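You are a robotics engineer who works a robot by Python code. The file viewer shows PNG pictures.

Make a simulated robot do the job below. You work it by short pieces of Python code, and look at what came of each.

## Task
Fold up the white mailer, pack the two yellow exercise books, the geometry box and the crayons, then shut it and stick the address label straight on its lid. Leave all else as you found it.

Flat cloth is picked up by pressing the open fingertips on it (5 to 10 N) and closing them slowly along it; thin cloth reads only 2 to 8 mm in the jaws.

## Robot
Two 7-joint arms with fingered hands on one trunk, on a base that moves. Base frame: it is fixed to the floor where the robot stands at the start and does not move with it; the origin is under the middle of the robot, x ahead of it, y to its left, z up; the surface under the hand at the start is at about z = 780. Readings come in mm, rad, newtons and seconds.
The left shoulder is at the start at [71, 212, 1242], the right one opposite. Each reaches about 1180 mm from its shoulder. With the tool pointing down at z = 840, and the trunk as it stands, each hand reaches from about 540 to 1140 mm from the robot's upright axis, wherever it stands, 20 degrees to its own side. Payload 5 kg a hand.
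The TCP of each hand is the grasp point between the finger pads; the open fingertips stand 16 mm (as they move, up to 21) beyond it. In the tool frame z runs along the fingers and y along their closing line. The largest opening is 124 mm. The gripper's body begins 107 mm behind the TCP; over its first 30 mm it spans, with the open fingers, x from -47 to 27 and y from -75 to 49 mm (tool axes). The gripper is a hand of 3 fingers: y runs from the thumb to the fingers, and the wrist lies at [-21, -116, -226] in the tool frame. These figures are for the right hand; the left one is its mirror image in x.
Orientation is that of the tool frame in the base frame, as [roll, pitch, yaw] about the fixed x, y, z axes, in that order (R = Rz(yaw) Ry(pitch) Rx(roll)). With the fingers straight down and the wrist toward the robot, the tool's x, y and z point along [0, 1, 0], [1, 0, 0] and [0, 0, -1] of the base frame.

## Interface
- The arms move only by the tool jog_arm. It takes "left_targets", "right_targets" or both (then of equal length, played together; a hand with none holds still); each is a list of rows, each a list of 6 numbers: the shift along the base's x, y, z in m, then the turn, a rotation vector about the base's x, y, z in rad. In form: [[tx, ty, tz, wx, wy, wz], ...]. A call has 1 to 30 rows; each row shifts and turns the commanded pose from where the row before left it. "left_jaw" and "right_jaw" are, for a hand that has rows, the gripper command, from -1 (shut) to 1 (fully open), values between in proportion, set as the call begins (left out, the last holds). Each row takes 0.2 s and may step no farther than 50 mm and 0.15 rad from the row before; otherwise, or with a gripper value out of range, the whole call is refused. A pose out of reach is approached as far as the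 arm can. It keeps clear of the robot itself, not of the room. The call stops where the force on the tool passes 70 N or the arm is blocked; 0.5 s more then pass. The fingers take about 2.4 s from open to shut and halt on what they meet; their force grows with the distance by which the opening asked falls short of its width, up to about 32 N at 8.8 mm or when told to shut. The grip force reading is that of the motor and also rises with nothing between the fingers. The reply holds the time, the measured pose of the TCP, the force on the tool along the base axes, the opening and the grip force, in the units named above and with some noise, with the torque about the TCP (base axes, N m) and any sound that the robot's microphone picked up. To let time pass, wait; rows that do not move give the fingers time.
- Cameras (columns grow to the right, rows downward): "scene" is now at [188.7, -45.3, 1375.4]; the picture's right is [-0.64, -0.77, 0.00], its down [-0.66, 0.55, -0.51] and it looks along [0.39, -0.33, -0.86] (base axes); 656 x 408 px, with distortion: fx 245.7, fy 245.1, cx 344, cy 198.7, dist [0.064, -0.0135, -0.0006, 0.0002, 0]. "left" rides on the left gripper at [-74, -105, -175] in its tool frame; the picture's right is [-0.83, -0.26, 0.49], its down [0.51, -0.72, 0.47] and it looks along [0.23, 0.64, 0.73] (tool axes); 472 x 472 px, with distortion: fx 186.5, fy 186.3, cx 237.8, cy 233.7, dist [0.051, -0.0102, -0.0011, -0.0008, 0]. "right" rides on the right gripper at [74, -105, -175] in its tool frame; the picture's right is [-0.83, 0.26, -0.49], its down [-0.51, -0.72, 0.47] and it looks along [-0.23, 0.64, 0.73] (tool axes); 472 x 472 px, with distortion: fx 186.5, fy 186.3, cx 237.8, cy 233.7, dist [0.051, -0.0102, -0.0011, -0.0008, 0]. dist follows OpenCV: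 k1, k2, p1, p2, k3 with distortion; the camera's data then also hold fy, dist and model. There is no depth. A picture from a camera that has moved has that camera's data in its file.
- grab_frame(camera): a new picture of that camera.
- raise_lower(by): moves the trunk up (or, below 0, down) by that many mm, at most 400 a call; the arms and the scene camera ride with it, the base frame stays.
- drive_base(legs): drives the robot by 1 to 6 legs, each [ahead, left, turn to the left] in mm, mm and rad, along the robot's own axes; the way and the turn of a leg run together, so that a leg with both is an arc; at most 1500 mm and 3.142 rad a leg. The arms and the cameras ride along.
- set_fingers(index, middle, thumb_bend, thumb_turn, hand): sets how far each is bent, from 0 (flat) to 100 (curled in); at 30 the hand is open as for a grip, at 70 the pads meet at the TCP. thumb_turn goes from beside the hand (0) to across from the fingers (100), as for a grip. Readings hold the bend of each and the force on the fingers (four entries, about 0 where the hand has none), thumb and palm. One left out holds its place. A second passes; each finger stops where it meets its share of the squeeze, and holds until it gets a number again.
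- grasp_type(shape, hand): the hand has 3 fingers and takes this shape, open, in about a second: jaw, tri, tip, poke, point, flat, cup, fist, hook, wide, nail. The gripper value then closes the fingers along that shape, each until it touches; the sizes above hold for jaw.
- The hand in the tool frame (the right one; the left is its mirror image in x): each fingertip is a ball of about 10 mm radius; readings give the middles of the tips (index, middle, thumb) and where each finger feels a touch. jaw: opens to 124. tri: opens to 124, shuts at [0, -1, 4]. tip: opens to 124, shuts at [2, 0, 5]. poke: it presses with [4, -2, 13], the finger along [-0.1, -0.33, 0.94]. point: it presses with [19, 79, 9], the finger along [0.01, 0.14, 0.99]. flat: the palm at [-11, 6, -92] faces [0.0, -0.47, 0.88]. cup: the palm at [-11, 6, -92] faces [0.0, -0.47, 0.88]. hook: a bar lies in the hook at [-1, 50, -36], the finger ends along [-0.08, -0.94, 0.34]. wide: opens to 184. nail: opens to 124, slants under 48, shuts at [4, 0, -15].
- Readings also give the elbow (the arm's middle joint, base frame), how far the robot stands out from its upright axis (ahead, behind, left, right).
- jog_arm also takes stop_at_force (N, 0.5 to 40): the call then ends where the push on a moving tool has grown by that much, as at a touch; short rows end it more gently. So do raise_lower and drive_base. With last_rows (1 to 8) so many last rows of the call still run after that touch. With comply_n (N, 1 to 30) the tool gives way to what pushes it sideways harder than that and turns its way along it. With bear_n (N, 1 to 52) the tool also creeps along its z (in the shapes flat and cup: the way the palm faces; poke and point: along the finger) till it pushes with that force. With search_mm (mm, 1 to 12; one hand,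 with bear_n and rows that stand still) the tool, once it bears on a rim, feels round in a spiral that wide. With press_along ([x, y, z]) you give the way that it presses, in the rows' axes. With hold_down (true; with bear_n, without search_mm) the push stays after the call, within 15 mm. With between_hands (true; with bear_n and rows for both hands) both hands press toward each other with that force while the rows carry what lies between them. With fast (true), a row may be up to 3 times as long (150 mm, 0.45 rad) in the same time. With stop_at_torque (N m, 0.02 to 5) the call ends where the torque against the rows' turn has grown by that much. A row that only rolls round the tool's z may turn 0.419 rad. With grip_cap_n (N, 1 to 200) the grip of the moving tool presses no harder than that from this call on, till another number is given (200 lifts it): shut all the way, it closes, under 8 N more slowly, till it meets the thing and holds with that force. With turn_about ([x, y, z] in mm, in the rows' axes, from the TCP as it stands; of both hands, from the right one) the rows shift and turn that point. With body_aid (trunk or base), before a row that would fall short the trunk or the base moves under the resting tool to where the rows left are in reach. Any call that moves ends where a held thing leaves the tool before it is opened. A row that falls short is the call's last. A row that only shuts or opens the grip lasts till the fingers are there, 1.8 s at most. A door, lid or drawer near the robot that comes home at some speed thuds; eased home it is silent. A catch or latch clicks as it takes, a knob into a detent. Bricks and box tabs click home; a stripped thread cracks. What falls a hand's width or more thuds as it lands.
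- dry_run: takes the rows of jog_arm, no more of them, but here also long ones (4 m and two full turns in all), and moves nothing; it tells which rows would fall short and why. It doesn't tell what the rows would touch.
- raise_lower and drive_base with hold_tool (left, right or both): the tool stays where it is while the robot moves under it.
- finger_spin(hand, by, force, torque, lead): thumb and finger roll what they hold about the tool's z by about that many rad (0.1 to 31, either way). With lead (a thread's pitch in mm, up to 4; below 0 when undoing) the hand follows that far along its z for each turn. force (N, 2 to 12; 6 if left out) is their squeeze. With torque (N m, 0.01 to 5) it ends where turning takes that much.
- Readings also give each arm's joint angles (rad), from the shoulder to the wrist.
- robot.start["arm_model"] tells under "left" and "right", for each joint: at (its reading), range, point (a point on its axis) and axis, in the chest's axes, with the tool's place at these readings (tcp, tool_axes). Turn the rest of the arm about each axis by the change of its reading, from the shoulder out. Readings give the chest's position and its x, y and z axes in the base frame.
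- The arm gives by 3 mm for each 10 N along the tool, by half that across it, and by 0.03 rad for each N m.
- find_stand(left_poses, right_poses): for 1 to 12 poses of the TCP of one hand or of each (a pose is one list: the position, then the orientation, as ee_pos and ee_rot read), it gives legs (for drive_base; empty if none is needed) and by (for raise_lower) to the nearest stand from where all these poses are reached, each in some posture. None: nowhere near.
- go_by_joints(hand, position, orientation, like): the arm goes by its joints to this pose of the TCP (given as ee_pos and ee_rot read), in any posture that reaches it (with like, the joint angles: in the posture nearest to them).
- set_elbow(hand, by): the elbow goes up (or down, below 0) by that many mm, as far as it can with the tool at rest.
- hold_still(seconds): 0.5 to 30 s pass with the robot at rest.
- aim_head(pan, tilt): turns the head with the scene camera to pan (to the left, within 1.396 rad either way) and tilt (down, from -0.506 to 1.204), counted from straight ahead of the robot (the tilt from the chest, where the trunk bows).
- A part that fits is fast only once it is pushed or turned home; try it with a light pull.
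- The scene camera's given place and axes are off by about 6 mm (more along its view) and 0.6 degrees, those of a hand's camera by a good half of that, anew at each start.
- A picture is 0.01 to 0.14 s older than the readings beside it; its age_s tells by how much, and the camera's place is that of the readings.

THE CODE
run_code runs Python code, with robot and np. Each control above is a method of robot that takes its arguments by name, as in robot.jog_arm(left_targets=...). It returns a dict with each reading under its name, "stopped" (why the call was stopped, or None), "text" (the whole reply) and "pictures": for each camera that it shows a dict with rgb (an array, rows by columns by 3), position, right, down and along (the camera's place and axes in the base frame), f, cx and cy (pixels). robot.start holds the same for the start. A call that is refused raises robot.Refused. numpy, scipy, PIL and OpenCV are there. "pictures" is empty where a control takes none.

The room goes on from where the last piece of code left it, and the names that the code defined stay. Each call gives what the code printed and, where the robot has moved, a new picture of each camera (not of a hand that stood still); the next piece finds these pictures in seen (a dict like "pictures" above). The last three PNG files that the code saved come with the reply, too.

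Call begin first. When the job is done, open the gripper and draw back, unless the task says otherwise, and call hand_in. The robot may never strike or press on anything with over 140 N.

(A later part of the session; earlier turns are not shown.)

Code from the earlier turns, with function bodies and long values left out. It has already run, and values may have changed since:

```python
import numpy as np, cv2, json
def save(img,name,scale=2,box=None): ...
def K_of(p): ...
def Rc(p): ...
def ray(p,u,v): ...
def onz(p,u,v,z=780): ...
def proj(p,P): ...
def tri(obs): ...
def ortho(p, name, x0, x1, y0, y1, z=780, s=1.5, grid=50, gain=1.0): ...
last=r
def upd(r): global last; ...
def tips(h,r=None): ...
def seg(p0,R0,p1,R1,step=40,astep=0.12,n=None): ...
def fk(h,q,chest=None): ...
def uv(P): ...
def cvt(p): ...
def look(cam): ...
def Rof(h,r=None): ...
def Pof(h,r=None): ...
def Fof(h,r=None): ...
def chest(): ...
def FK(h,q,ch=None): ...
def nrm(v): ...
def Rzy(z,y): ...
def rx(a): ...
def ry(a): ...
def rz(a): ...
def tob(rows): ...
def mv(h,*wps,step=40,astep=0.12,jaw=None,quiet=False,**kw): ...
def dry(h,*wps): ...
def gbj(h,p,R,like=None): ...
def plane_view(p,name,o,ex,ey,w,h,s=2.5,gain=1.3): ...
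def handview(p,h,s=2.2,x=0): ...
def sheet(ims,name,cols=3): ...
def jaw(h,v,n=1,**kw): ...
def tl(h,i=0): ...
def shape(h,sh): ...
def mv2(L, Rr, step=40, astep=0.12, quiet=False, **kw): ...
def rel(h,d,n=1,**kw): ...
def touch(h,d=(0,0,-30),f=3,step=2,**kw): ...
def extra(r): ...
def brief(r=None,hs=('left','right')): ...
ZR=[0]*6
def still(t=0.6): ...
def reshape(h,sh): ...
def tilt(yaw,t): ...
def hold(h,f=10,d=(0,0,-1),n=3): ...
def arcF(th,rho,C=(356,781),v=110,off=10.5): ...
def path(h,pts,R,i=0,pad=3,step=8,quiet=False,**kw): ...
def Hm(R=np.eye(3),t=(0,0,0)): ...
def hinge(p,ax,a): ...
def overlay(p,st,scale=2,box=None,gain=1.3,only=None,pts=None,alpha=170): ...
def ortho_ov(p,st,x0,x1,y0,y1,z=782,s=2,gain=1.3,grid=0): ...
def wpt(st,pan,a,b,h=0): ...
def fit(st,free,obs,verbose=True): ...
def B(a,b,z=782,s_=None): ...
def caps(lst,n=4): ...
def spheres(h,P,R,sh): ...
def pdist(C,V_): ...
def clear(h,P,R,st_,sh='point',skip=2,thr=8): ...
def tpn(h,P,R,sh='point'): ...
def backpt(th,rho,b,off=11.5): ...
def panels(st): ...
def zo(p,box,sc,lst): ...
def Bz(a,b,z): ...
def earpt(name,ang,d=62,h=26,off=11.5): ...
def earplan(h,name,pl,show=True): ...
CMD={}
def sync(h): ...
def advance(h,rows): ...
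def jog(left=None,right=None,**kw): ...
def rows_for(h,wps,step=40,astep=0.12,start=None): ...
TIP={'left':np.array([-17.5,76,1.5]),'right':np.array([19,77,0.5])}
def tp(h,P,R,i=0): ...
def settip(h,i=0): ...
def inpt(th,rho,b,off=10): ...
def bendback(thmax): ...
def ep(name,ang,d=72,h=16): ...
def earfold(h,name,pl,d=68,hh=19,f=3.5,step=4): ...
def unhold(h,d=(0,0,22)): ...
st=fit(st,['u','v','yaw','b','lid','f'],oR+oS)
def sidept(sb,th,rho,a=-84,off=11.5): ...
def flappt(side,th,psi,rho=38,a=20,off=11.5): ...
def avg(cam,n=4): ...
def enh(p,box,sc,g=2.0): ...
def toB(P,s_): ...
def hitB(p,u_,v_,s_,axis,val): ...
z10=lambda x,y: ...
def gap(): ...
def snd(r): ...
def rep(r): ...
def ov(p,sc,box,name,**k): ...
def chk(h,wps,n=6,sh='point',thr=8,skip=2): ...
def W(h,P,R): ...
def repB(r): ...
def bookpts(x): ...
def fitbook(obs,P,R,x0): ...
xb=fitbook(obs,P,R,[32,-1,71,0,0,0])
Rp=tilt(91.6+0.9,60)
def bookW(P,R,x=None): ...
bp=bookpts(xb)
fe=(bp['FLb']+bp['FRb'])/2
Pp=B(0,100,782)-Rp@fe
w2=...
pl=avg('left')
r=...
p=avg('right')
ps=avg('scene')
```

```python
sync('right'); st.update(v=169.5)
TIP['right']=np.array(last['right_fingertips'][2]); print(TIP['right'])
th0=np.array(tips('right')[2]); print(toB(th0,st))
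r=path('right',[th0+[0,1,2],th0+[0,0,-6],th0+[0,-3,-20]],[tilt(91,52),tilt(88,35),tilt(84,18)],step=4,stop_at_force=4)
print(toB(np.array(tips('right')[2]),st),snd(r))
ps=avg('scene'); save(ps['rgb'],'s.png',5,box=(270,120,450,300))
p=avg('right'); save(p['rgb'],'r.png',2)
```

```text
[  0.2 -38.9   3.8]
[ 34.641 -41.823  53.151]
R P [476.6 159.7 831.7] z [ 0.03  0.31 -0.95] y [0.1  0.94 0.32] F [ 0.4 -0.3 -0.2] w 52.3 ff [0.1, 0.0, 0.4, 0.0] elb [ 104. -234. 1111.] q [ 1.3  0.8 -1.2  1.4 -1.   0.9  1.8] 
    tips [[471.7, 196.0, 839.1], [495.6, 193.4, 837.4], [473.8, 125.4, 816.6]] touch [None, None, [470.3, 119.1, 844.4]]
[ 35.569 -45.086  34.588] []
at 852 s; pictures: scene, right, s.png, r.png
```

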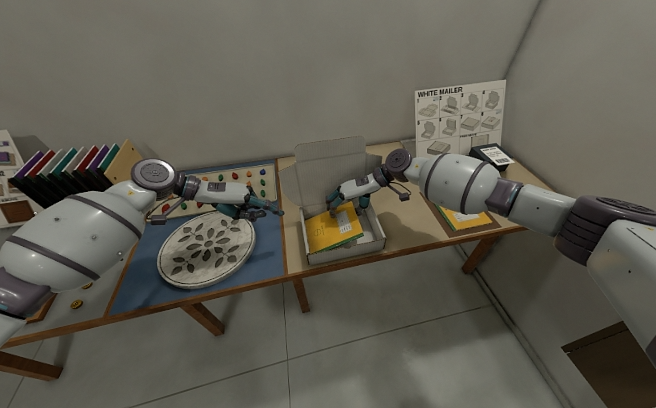

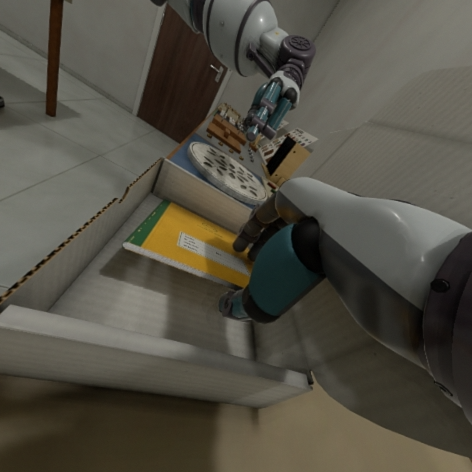

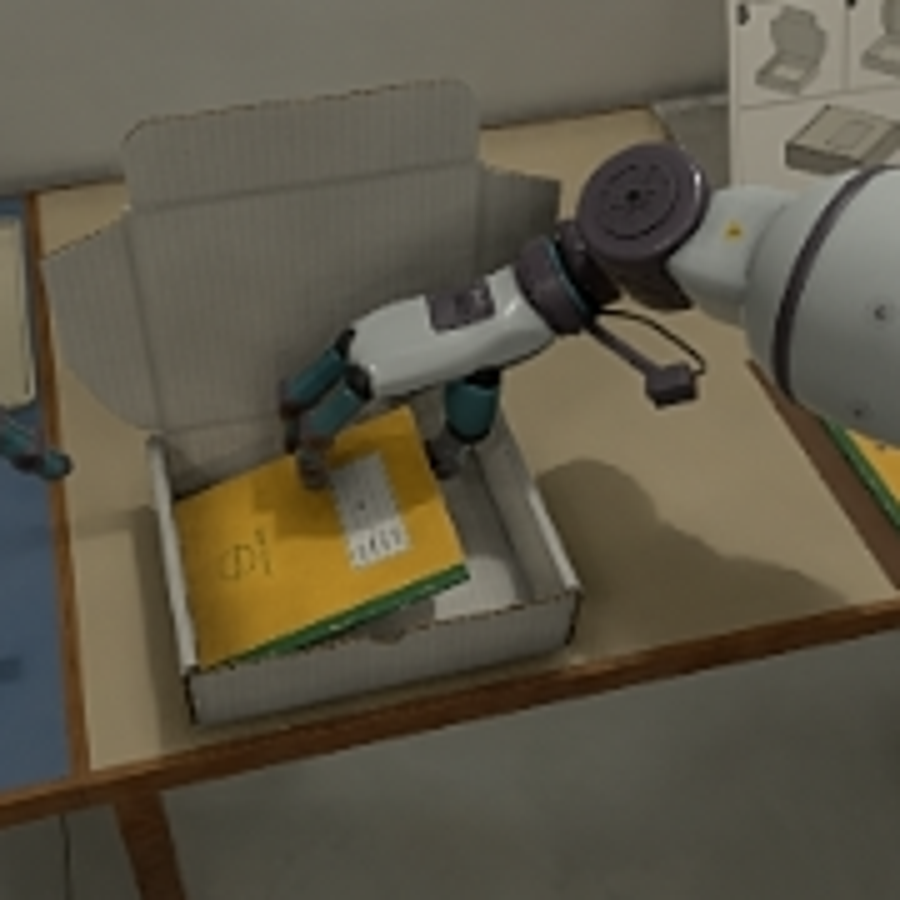

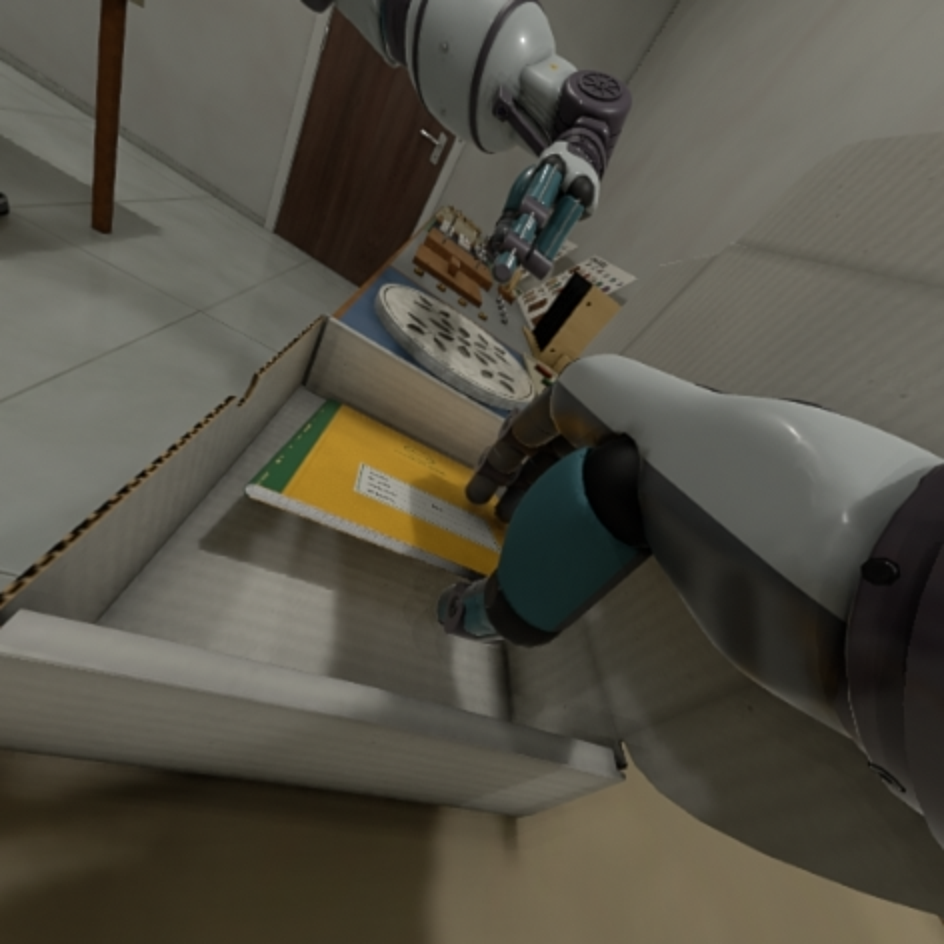

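```python
st.update(v=182)
th0=np.array(tips('right')[2])
r=path('right',[th0+[0,-10,-8],th0+[0,-20,-14]],[tilt(84,16),tilt(84,14)],step=2,stop_at_force=3)
print(toB(np.array(tips('right')[2]),st),snd(r))
p=avg('right'); save(p['rgb'],'r.png',2)
```

```text
R P [478.8 141.4 815.6] z [ 0.02  0.25 -0.97] y [0.1  0.96 0.25] F [-0.1 -0.3 -0.4] w 52.5 ff [0.1, 0.0, 0.7, 0.0] elb [ 109. -235. 1114.] q [ 1.3  0.8 -1.3  1.4 -1.1  0.9  1.8] 
    tips [[474.0, 178.1, 820.8], [497.9, 175.4, 819.0], [475.5, 106.4, 801.7]] touch [None, None, [475.2, 112.0, 808.7]]
[ 36.335 -76.688  19.702] []
at 856 s; pictures: scene, right, r.png
```

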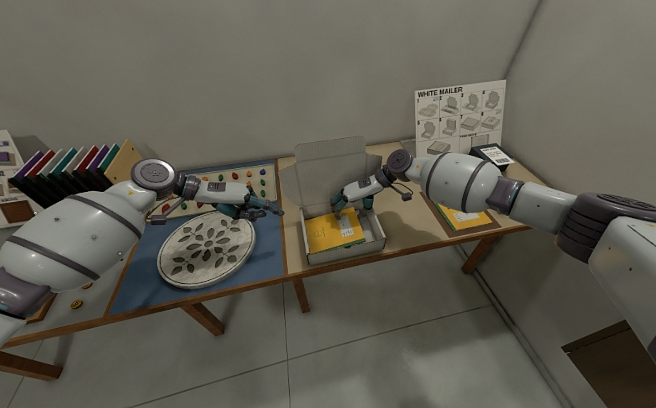

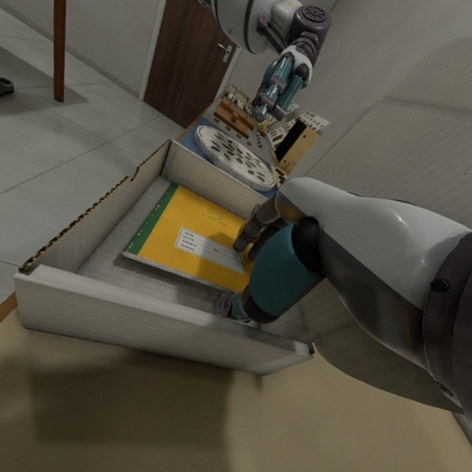

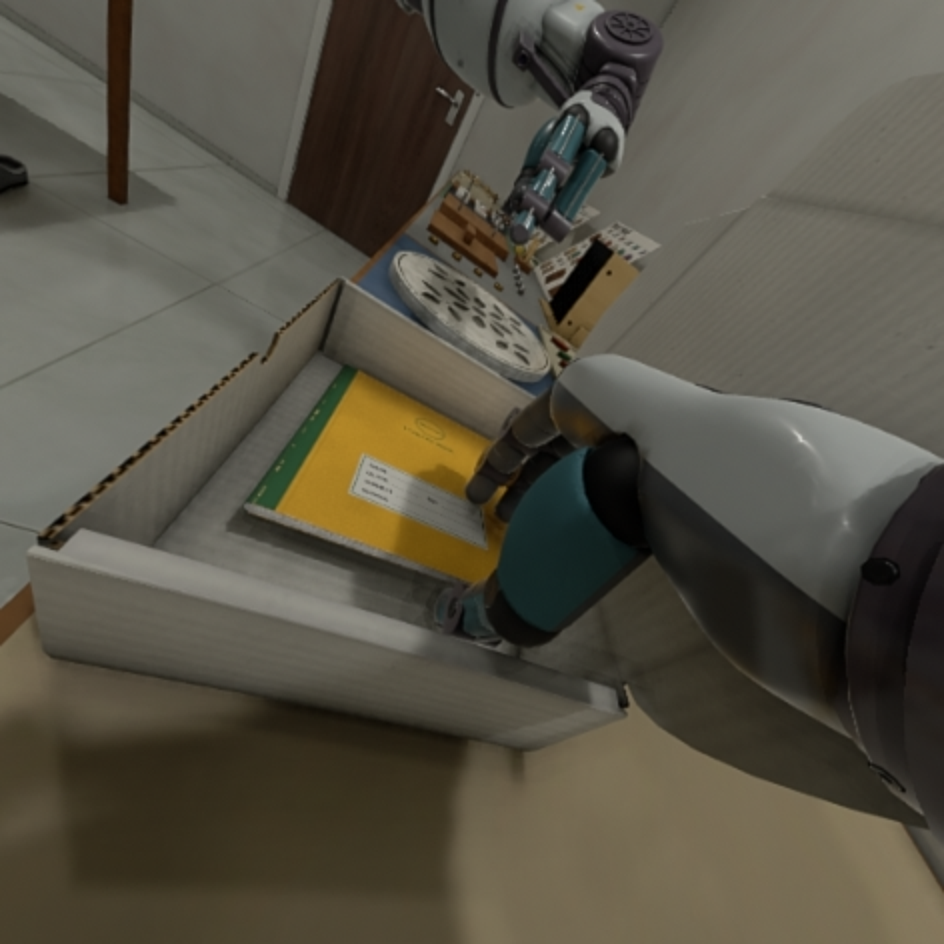

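```python
th0=np.array(tips('right')[2])
r=path('right',[th0+[0,-2,-6],th0+[0,-9,-5]],[tilt(84,13),tilt(84,11)],step=1.5,stop_at_force=3)
print(toB(np.array(tips('right')[2]),st),snd(r))
r=rel('right',(0,0,30),6,stop_at_force=3); print(snd(r))
r=mv('right',(np.array([440,110,930]),tilt(88,5)),step=20,stop_at_force=4)
p=avg('right'); save(p['rgb'],'r.png',2)
ortho(p,'o.png',300,580,20,340,z=788,s=2.6,grid=50,gain=1.2);
ps=avg('scene'); ov(ps,5,(270,120,450,300),'s.png')
```

```text
STOPPED: stopped in row 7 (right hand): the force on the tool changed by as much as was asked; the commanded pose now l
R P [479.6 141.2 809.2] z [ 0.03  0.23 -0.97] y [0.1  0.97 0.23] F [-0.5 -0.2  0.1] w 54.0 ff [0.0, 0.7, 1.0, 0.0] elb [ 108. -236. 1116.] q [ 1.3  0.8 -1.3  1.4 -1.1  0.9  1.8] 
    tips [[474.7, 178.0, 813.6], [498.2, 175.2, 813.9], [474.8, 105.9, 797.4]] touch [None, [503.9, 174.5, 802.1], [475.3, 113.1, 802.2]]
[ 35.623 -77.15   15.419] []
[]
R P [438.9 107.9 929.4] z [ 0.    0.08 -1.  ] y [0.04 1.   0.08] F [-0.3 -0.7 -0.2] w 51.9 ff [0.0, 0.0, 0.0, 0.1] elb [  96. -280. 1193.] q [ 1.5  0.9 -1.3  1.6 -1.2  1.   2.1] 
    tips [[431.7, 144.5, 928.1], [455.9, 144.8, 927.1], [437.6, 71.6, 923.2]]
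at 865 s; pictures: scene, right, r.png, o.png, s.png
```

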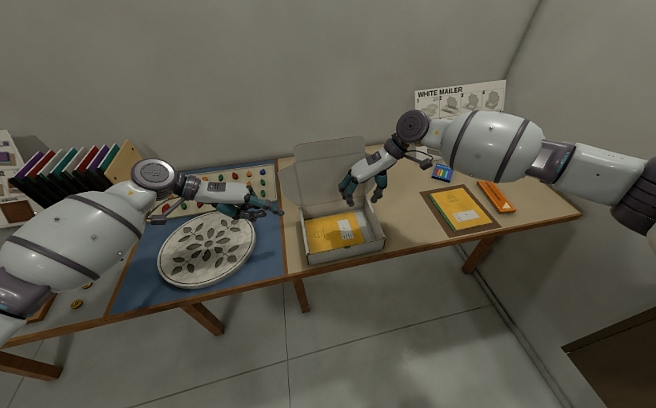

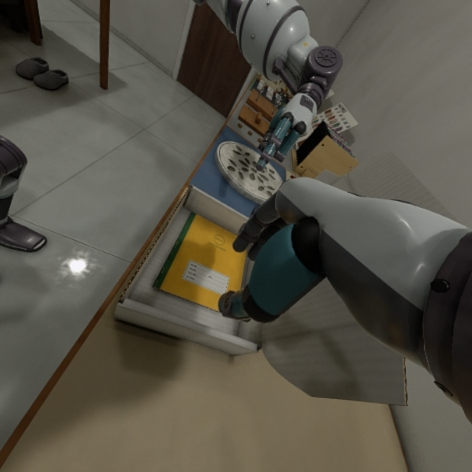

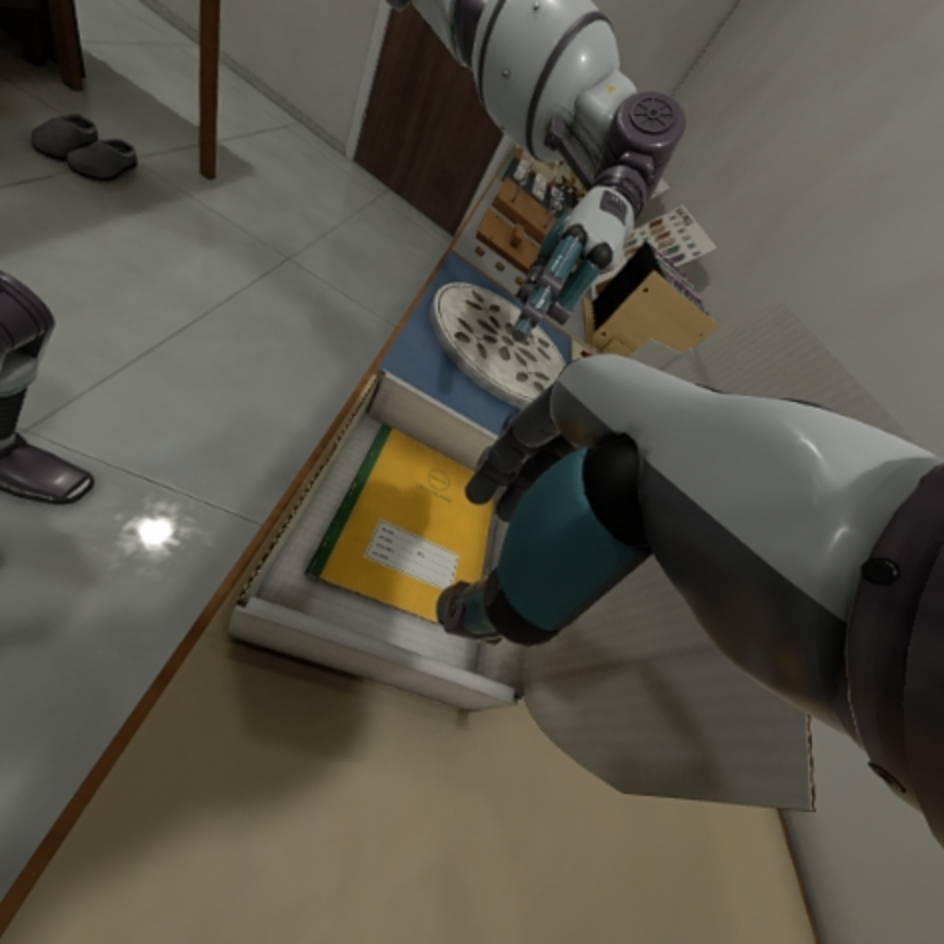

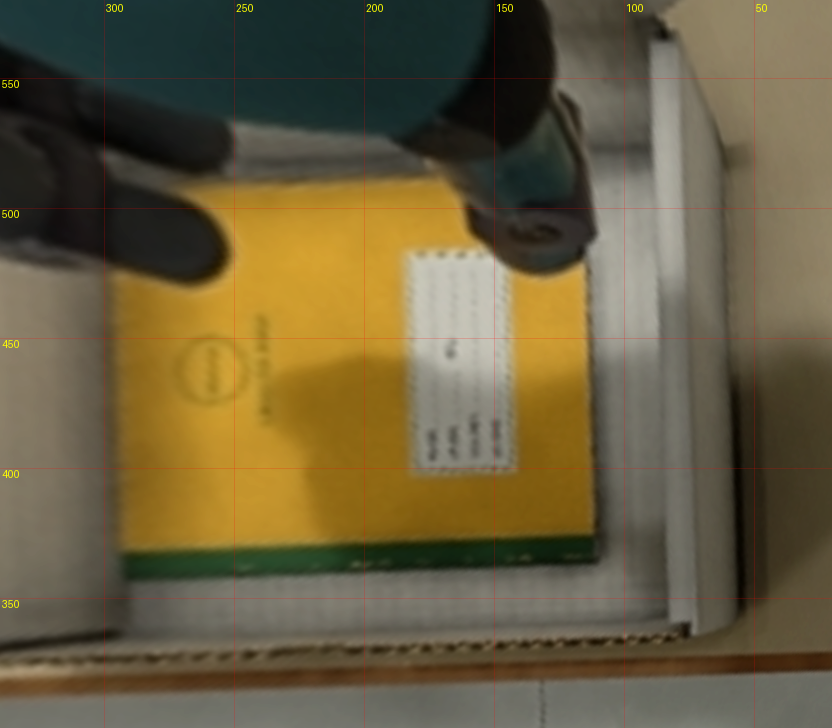

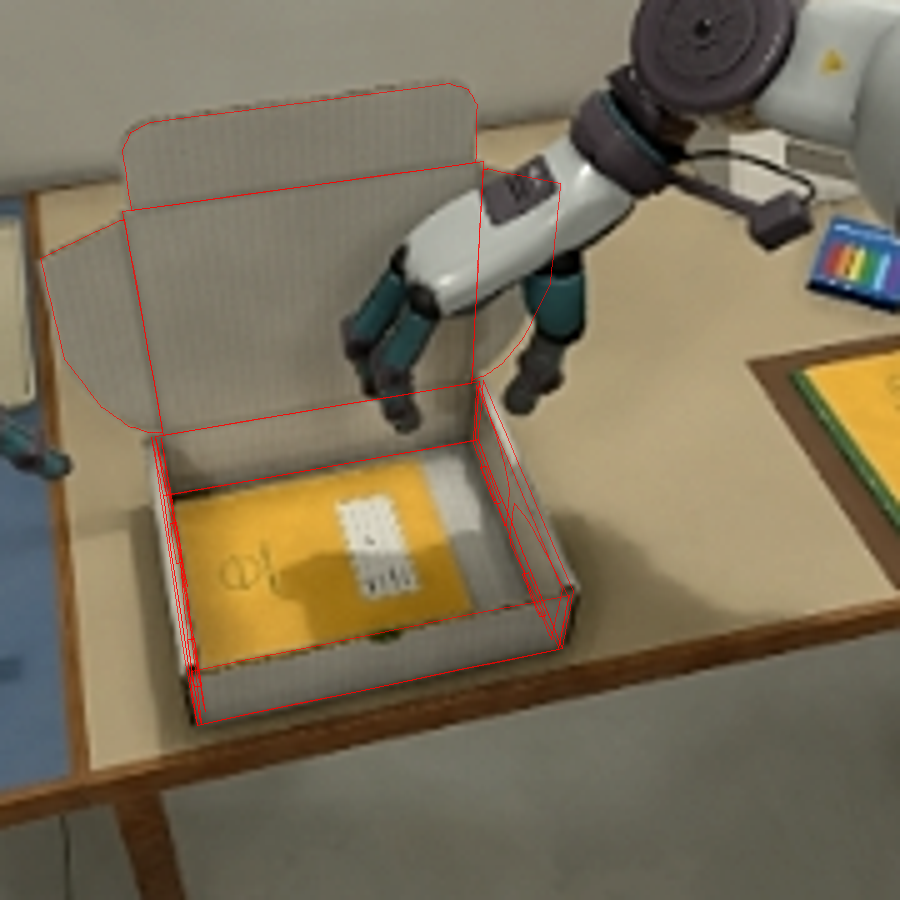

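```python
st.update(u=436,v=180.5,yaw=1.8)
r=upd(robot.set_elbow(hand='right',by=-150)); sync('right')
r=mv('right',(np.array([480,-20,930]),tilt(60,5)),(np.array([490,-150,900]),tilt(25,10)),(np.array([470,-240,850]),tilt(0,20)),step=30,stop_at_force=8)
r=upd(robot.set_fingers(index=28.5,middle=27,thumb_bend=100,thumb_turn=86,hand='right')); still(0.8); print(last['right_fingertips'])
settip('left')
for t in (12,15,18,22,25):
    for b in (-30,-50):
        P,R=W('left',B(0,b,796),tilt(-88,t)); print(t,b,clear('left',P,R,st,thr=12))
```

```text
R P [ 470.7 -237.2  849. ] z [ 0.34  0.   -0.94] y [0.94 0.01 0.34] F [-0.2 -0.3 -0.2] w 51.3 ff [0.0, 0.1, 0.0, 0.1] elb [-145. -200.  932.] q [ 0.4  0.6  0.2  1.7 -2.4  0.9  3. ] 
    tips [[506.0, -228.4, 857.4], [506.4, -252.9, 856.2], [437.4, -237.5, 833.3]] 
[[9.0, 73.9, 3.0], [-14.3, 78.4, 4.2], [33.7, 42.5, -43.0]]
12 -30 {'base': (9, 2), 'sl': (11, 34), 'rl': (6, 34)}
12 -50 {'base': (9, 2)}
15 -30 {'base': (9, 2), 'ebl': (9, 34), 'sl': (4, 35), 'rl': (0, 34), 'table': (12, 2)}
15 -50 {'base': (9, 2), 'table': (12, 2)}
18 -30 {'base': (8, 2), 'efl': (9, 33), 'ebl': (2, 34), 'sl': (-3, 35), 'rl': (-7, 35), 'table': (11, 2)}
18 -50 {'base': (8, 2), 'rl': (7, 35), 'table': (11, 2)}
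22 -30 {'base': (8, 2), 'efl': (3, 34), 'ebl': (-7, 34), 'sl': (-13, 35), 'rl': (-17, 35), 'table': (11, 2)}
22 -50 {'base': (8, 2), 'ebl': (5, 35), 'sl': (5, 37), 'rl': (0, 35), 'table': (11, 2)}
25 -30 {'base': (6, 19), 'efl': (-3, 34), 'ebl': (-13, 34), 'sl': (-18, 35), 'rl': (-24, 35), 'table': (9, 19)}
25 -50 {'base': (6, 19), 'efl': (9, 35), 'ebl': (-1, 35), 'sl': (-1, 37), 'rl': (-7, 37), 'table': (9, 19)}
at 884 s; pictures: scene, right
```

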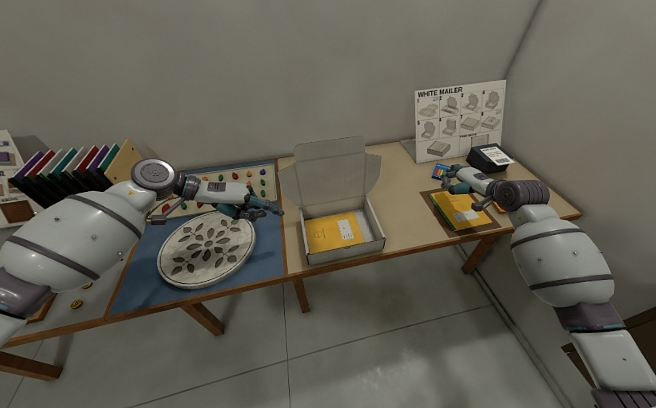

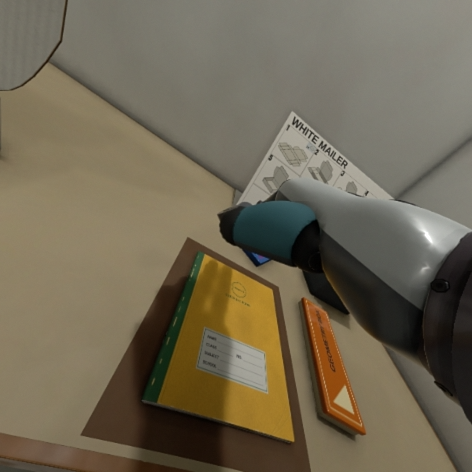

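```python
sync('right')
r=mv('right',(np.array([470,-250,970]),tilt(0,20)),step=30,stop_at_force=8)
r=gbj('right',np.array([470,-250,970]),tilt(0,22),like=[0.5,0.7,0.1,1.8,0.6,-0.9,0.0]); sync('right'); brief(hs=('right',))
R15=tilt(-88,16)
wl=[W('left',B(0,60,930),R15),W('left',B(0,-46,900),R15),W('left',B(0,-46,806),R15)]
chk('left',wl,thr=5); dry('left',*wl)
```

```text
R P [ 470.7 -251.6  970.3] z [ 0.34  0.   -0.94] y [0.94 0.   0.34] F [-0.4  0.3 -0.6] w 54.8 ff [0.1, 0.0, 0.1, 0.1] elb [ -63. -133.  906.] q [ 0.6  0.4  0.4  1.8 -2.5  1.3  2.8] 
    tips [[541.1, -242.6, 992.9], [545.8, -265.9, 993.3], [495.3, -208.5, 1034.1]] 
R P [ 469.8 -250.2  969.4] z [ 0.37  0.   -0.93] y [ 0.93 -0.    0.37] F [ 0.3  0.4 -0.3] w 54.9 ff [0.1, 0.1, 0.1, 0.1] elb [-150. -298. 1027.] q [ 0.4  0.9  0.1  1.8  0.8 -0.8  0.2] 
    tips [[539.5, -241.3, 994.3], [544.1, -264.6, 994.8], [493.0, -207.1, 1032.3]] 
R P [ 469.8 -250.2  969.4] z [ 0.37  0.   -0.93] y [ 0.93 -0.    0.37] F [ 0.3  0.4 -0.3] w 54.9 ff [0.1, 0.1, 0.1, 0.1] elb [-150. -298. 1027.] q [ 0.4  0.9  0.1  1.8  0.8 -0.8  0.2] 
    tips [[539.5, -241.3, 994.3], [544.1, -264.6, 994.8], [493.0, -207.1, 1032.3]] 
every row is in reach
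at 895 s; pictures: scene, right
```

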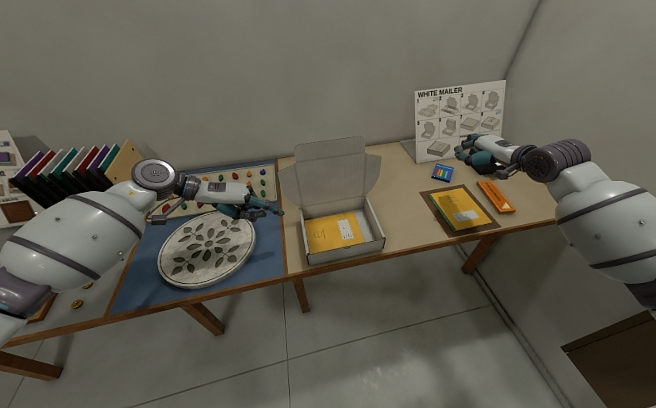

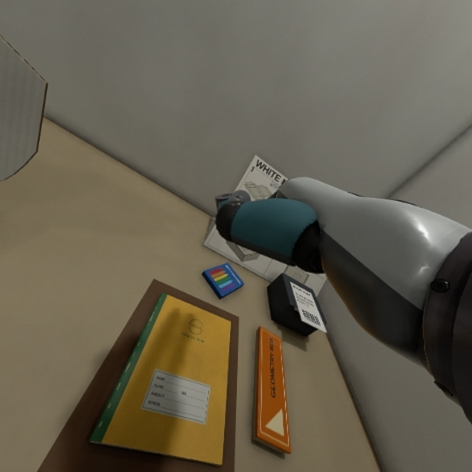

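```python
sync('left')
r=mv('left',*wl[:2],step=25,stop_at_force=6,quiet=True); print(r['stopped'])
r=mv('left',wl[2],step=12,stop_at_force=3,quiet=True); print(r['stopped'])
r=touch('left',(0,0,-14),f=2.5)
r=jog(left=[ZR]*4,bear_n=8,press_along=[0,0,-1]); brief(hs=('left',))
r=jog(left=[[0,-0.003,0,0,0,0]]*8+[ZR]*2,bear_n=8,press_along=[0,0,-1]); brief(hs=('left',))
ps=avg('scene'); ov(ps,5,(270,120,450,300),'s.png')
pl=avg('left'); save(pl['rgb'],'l.png',2)
```

```text
None
None
STOPPED: stopped in row 7 (left hand): the force on the tool changed by as much as was asked; the commanded pose now li
L P [452.6 210.6 775.1] z [ 0.01 -0.27 -0.96] y [ 0.03 -0.96  0.27] F [-0.7  0.4  1.5] w 0.0 ff [1.7, 0.0, 0.0, 0.1] elb [ 131.  665. 1008.] q [ 1.1  0.4 -1.1  1.3 -1.5  0.9  2.1] 
    tips [[436.5, 134.1, 796.3], [466.1, 238.8, 838.8], [430.8, 183.2, 815.5]] touch [[435.9, 134.2, 788.5], None, None]
L P [453.6 210.7 772. ] z [ 0.01 -0.28 -0.96] y [ 0.03 -0.96  0.28] F [-0.2  0.4  4.8] w 119.0 ff [5.3, 0.1, 0.0, 0.0] elb [ 131.  665. 1008.] q [ 1.1  0.4 -1.   1.3 -1.5  0.9  2.1] 
    tips [[437.4, 134.3, 795.9], [467.1, 239.6, 835.4], [431.9, 183.7, 812.7]] touch [[437.0, 134.1, 788.1], None, None]
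L P [454.3 187.7 771.8] z [ 0.01 -0.29 -0.96] y [ 0.04 -0.96  0.29] F [-0.4  2.8  7.1] w 119.0 ff [7.2, 0.0, 0.1, 0.0] elb [ 136.  650. 1006.] q [ 1.1  0.4 -1.1  1.3 -1.5  0.9  2.1] 
    tips [[437.7, 113.5, 793.9], [467.5, 216.9, 835.1], [432.5, 160.8, 812.5]] touch [[437.5, 113.1, 786.4], None, None]
at 914 s; pictures: scene, left, s.png, l.png
```

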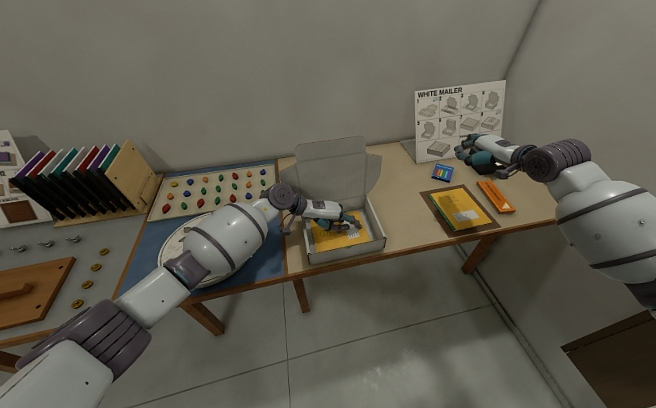

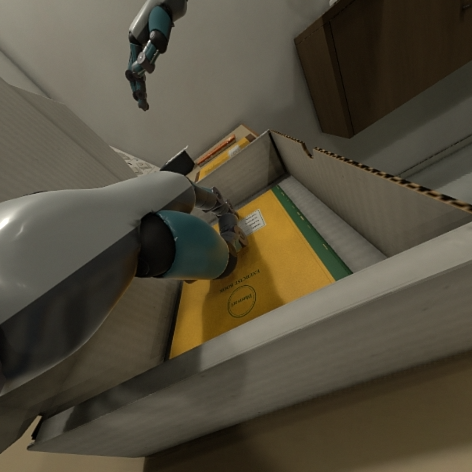

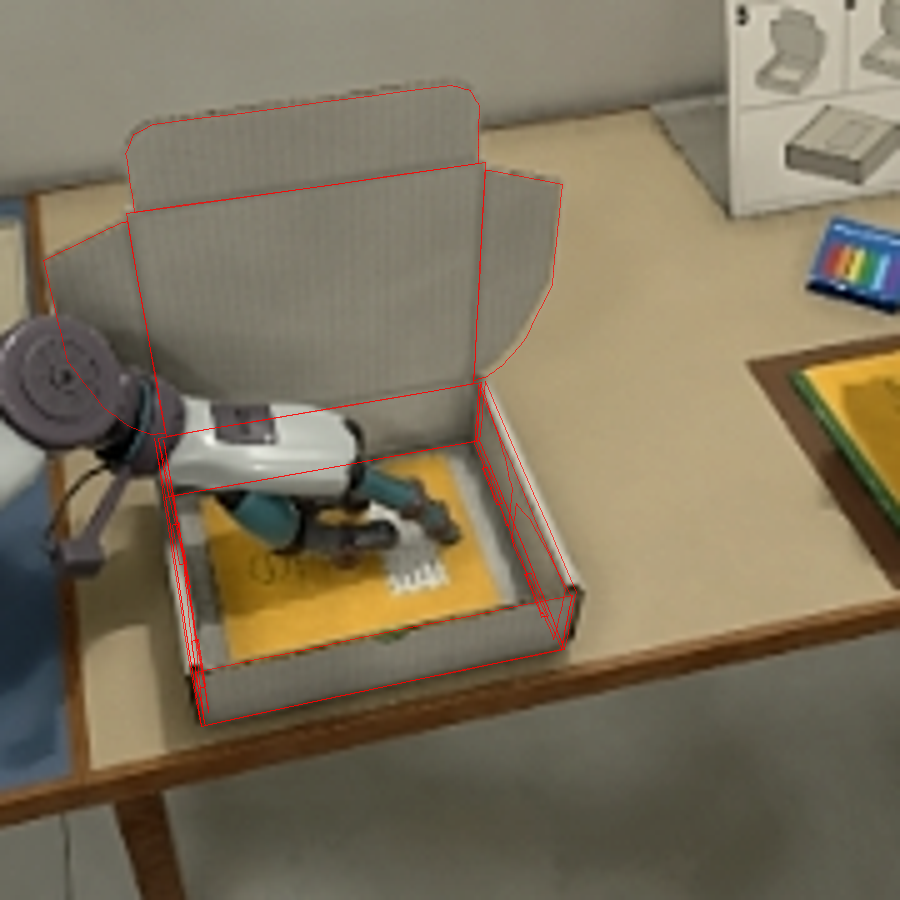

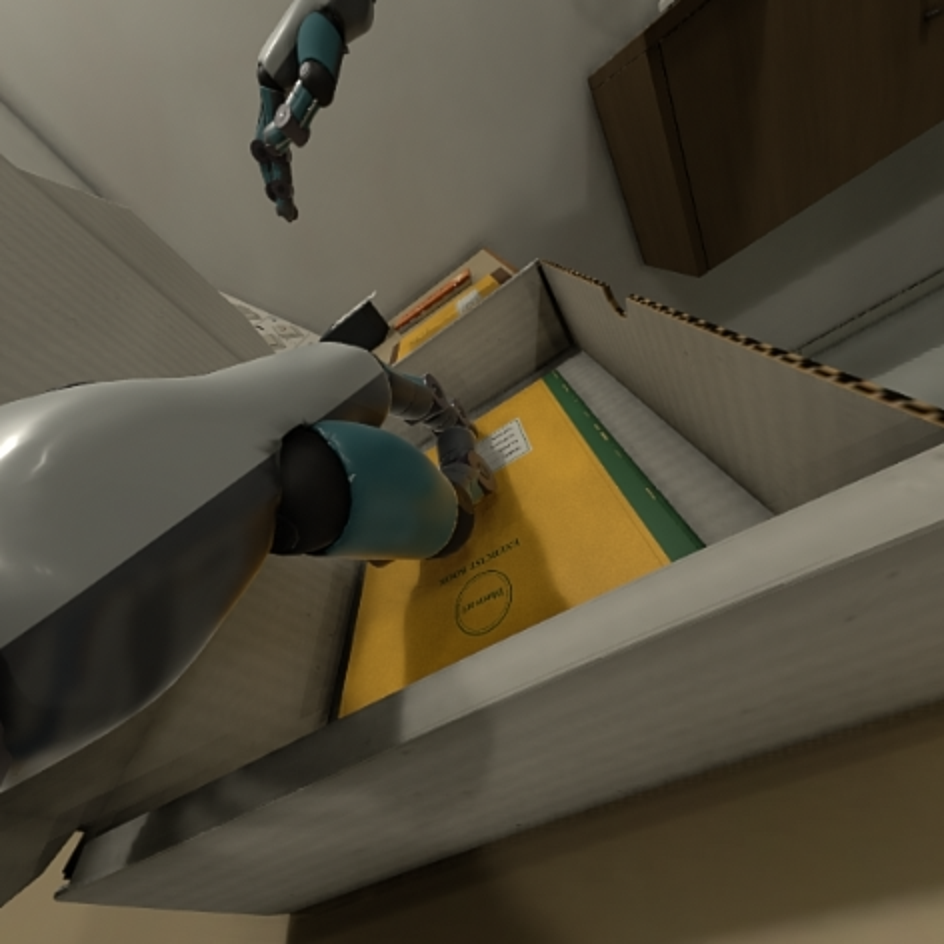

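```python
r=unhold('left',(0,0,20)); sync('left')
r=path('left',[B(0,-66,905),B(-5,60,935),B(-10,215,935)],R15,step=25,stop_at_force=6,quiet=True); print(r['stopped'])
still(0.5); ft=np.array(last['right_fingertips']); TIP['right']=(ft[0]+ft[1])/2; print(ft)
Rb=tilt(-8,27)
r=path('right',[(512,-272,860),(512,-272,806)],Rb,step=20,stop_at_force=4,quiet=True); print(r['stopped'])
r=touch('right',(0,0,-16),f=2.5)
r=jog(right=[ZR]*4,bear_n=9,press_along=[0,0,-1]); brief(hs=('right',))
sync('right'); P,R=CMD['right']; t0=P+R@TIP['right']; print(t0)
r=path('right',[t0+np.array([-42,12,0])],R,step=3,bear_n=9,press_along=[0,0,-1])
ps=avg('scene'); ortho(ps,'s.png',260,620,-480,-120,z=786,s=2.4,grid=50,gain=1.2);
```

```text
None
[[  9.   73.9   3. ]
 [-14.3  78.4   4.2]
 [ 43.   45.1 -50.1]]
None
STOPPED: stopped in row 8 (right hand): the force on the tool changed by as much as was asked; the commanded pose now l
R P [ 443.1 -260.5  761.1] z [ 0.45 -0.06 -0.89] y [ 0.88 -0.12  0.46] F [-1.5 -1.2  2. ] w 54.6 ff [0.0, 0.9, 0.0, 0.0] elb [-205. -204.  930.] q [ 0.2  0.6  0.1  1.6  0.5 -0.5  0.2] 
    tips [[513.4, -260.6, 794.2], [511.5, -285.3, 792.0], [466.0, -220.6, 825.2]] touch [None, [512.5, -285.8, 784.1], None]
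R P [ 444.8 -258.4  760.3] z [ 0.47 -0.06 -0.88] y [ 0.87 -0.12  0.47] F [ 0.2 -0.9  5.6] w 54.0 ff [2.1, 4.0, 0.0, 0.1] elb [-204. -202.  930.] q [ 0.2  0.6  0.1  1.6  0.5 -0.4  0.2] 
    tips [[513.6, -257.8, 794.1], [515.4, -284.1, 792.9], [466.2, -218.4, 826.6]] touch [[513.5, -257.5, 785.7], [514.7, -284.3, 786.6], None]
[ 512.676 -270.587  793.   ]
R P [ 401.9 -245.6  756.6] z [ 0.47 -0.06 -0.88] y [ 0.87 -0.12  0.47] F [ 0.3 -2.5 10.8] w 56.3 ff [2.9, 1.7, 0.1, 0.0] elb [-248. -191.  924.] q [ 0.1  0.6  0.2  1.7  0.5 -0.4  0.2] 
    tips [[471.5, -249.1, 792.8], [471.0, -273.2, 793.3], [423.5, -205.7, 821.2]] touch [[470.6, -248.4, 784.1], [471.6, -273.6, 786.1], None]
at 949 s; pictures: scene, right, left, s.png
```

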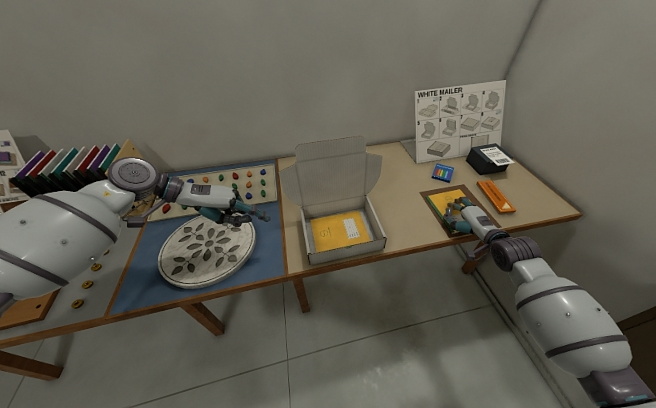

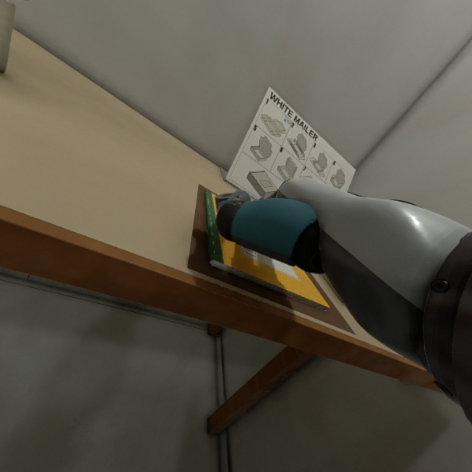

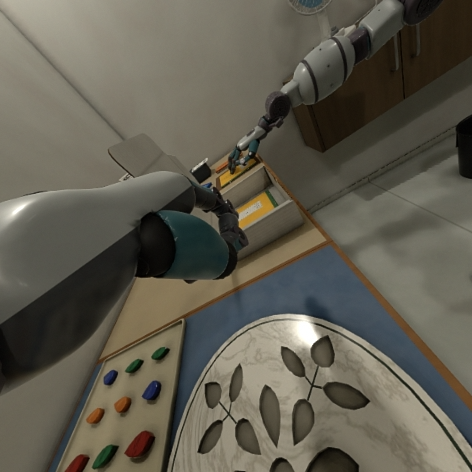

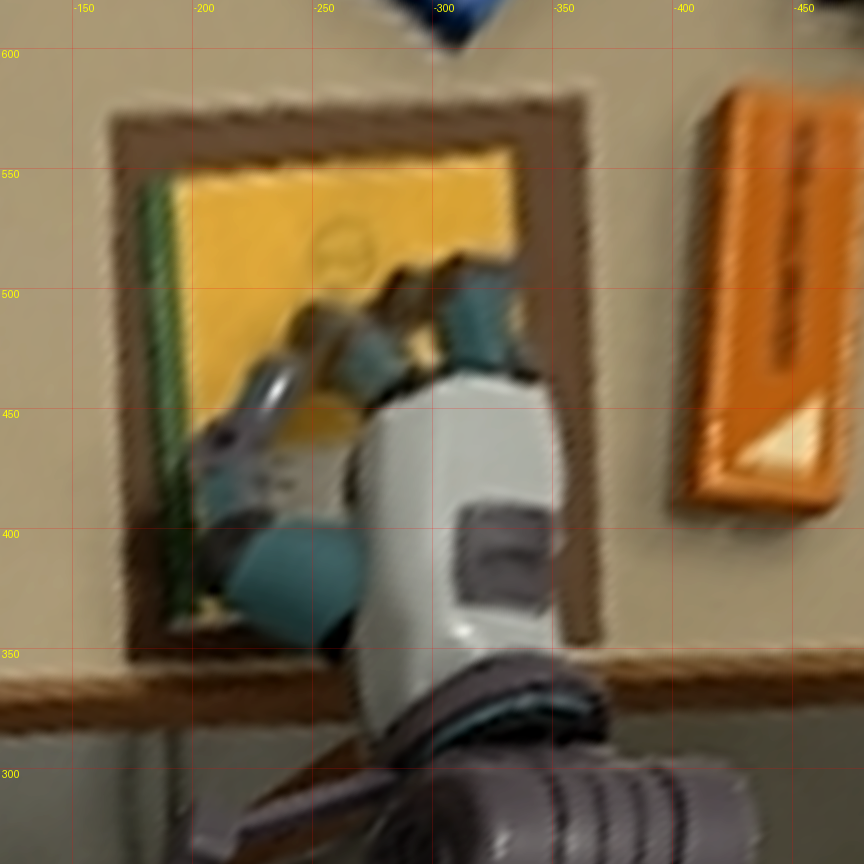

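```python
r=unhold('right',(0,0,25)); sync('right')
r=upd(robot.set_fingers(index=31,middle=31,hand='right')); still(0.8)
ft=np.array(last['right_fingertips']); TIP['right']=(ft[0]+ft[1])/2; print(ft)
Rb=tilt(0,5)
r=path('right',[(520,-262,850),(562,-262,840)],Rb,step=15,stop_at_force=4,quiet=True); print(r['stopped'])
p=avg('right'); ortho(p,'o.png',300,660,-460,-100,z=785.5,s=2.4,grid=50,gain=1.2); brief(hs=('right',))
```

```text
[[  8.6  69.9   3. ]
 [-15.6  71.3   5.1]
 [ 42.8  45.2 -51.4]]
None
R P [ 492.5 -259.4  836.9] z [ 0.09  0.   -1.  ] y [ 1.   -0.    0.09] F [-0.1  0.1  0. ] w 54.0 ff [0.1, 0.0, 0.1, 0.0] elb [ -84. -272. 1013.] q [ 0.6  0.8 -0.1  1.5  0.8 -1.   0.1] 
    tips [[562.4, -250.8, 840.0], [564.0, -275.0, 838.0], [533.1, -216.7, 892.1]]
at 958 s; pictures: scene, right, o.png
```

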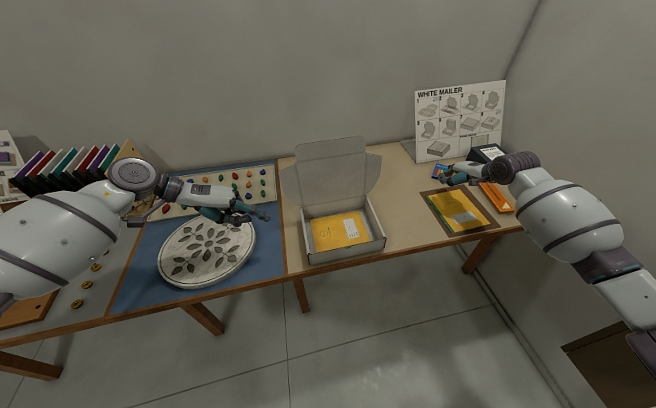

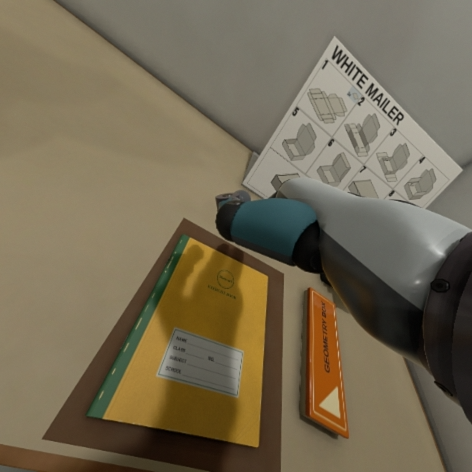

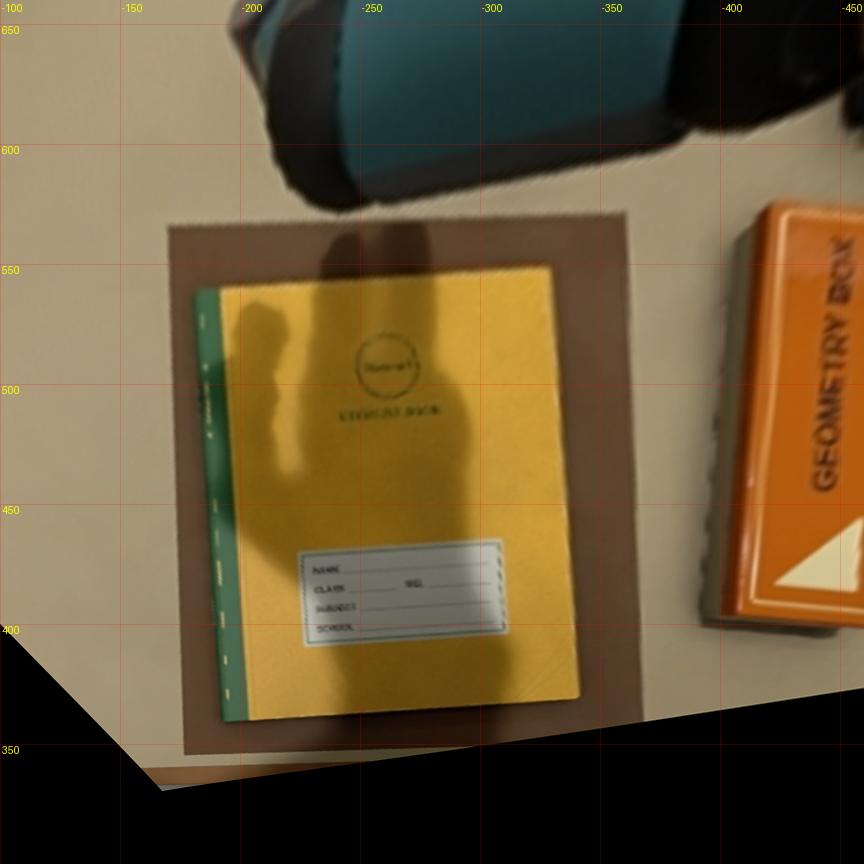

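```python
Rb=rx(-4.5)@tilt(0,5)
r=path('right',[(563,-258,800)],Rb,step=12,stop_at_force=3,quiet=True); print(r['stopped'])
r=touch('right',(0,0,-14),f=2)
r=rel('right',(0,0,1.2),1); still(0.5); brief(hs=('right',))
r=rel('right',(-44,0,0),15,stop_at_force=6); brief(hs=('right',))
p=avg('right'); ortho(p,'o.png',260,620,-460,-100,z=785.5,s=2.4,grid=50,gain=1.2);
```

```text
None
STOPPED: stopped in row 6 (right hand): the force on the tool changed by as much as was asked; the commanded pose now l
R P [ 493.3 -254.8  789.4] z [ 0.08 -0.08 -0.99] y [1.   0.01 0.08] F [-1.  -0.5  1.2] w 54.1 ff [0.1, 0.2, 0.0, 0.1] elb [ -85. -260.  999.] q [ 0.6  0.8 -0.2  1.5  0.7 -0.9  0.1] 
    tips [[563.2, -245.9, 791.6], [563.7, -271.0, 792.0], [534.0, -207.8, 840.9]] 
R P [ 492.5 -255.   790.1] z [ 0.08 -0.08 -0.99] y [1.   0.01 0.08] F [ 0.1  0.  -0.1] w 54.0 ff [0.0, 0.1, 0.0, 0.0] elb [ -85. -260.  999.] q [ 0.6  0.8 -0.2  1.5  0.7 -0.9  0.1] 
    tips [[562.4, -246.1, 792.3], [563.0, -271.2, 792.6], [532.6, -208.2, 840.5]] 
R P [ 450.  -254.3  791.4] z [ 0.09 -0.08 -0.99] y [1.   0.01 0.09] F [ 0.5 -0.1  1.8] w 54.0 ff [0.1, 2.6, 0.0, 0.0] elb [-125. -275. 1000.] q [ 0.4  0.8 -0.1  1.6  0.7 -0.9  0.1] 
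    tips [[524.3, -244.0, 794.8], [520.6, -271.1, 794.8], [489.8, -207.4, 842.0]] touch [None, [521.1, -273.7, 784.6], None]
at 967 s; pictures: scene, right, o.png
```

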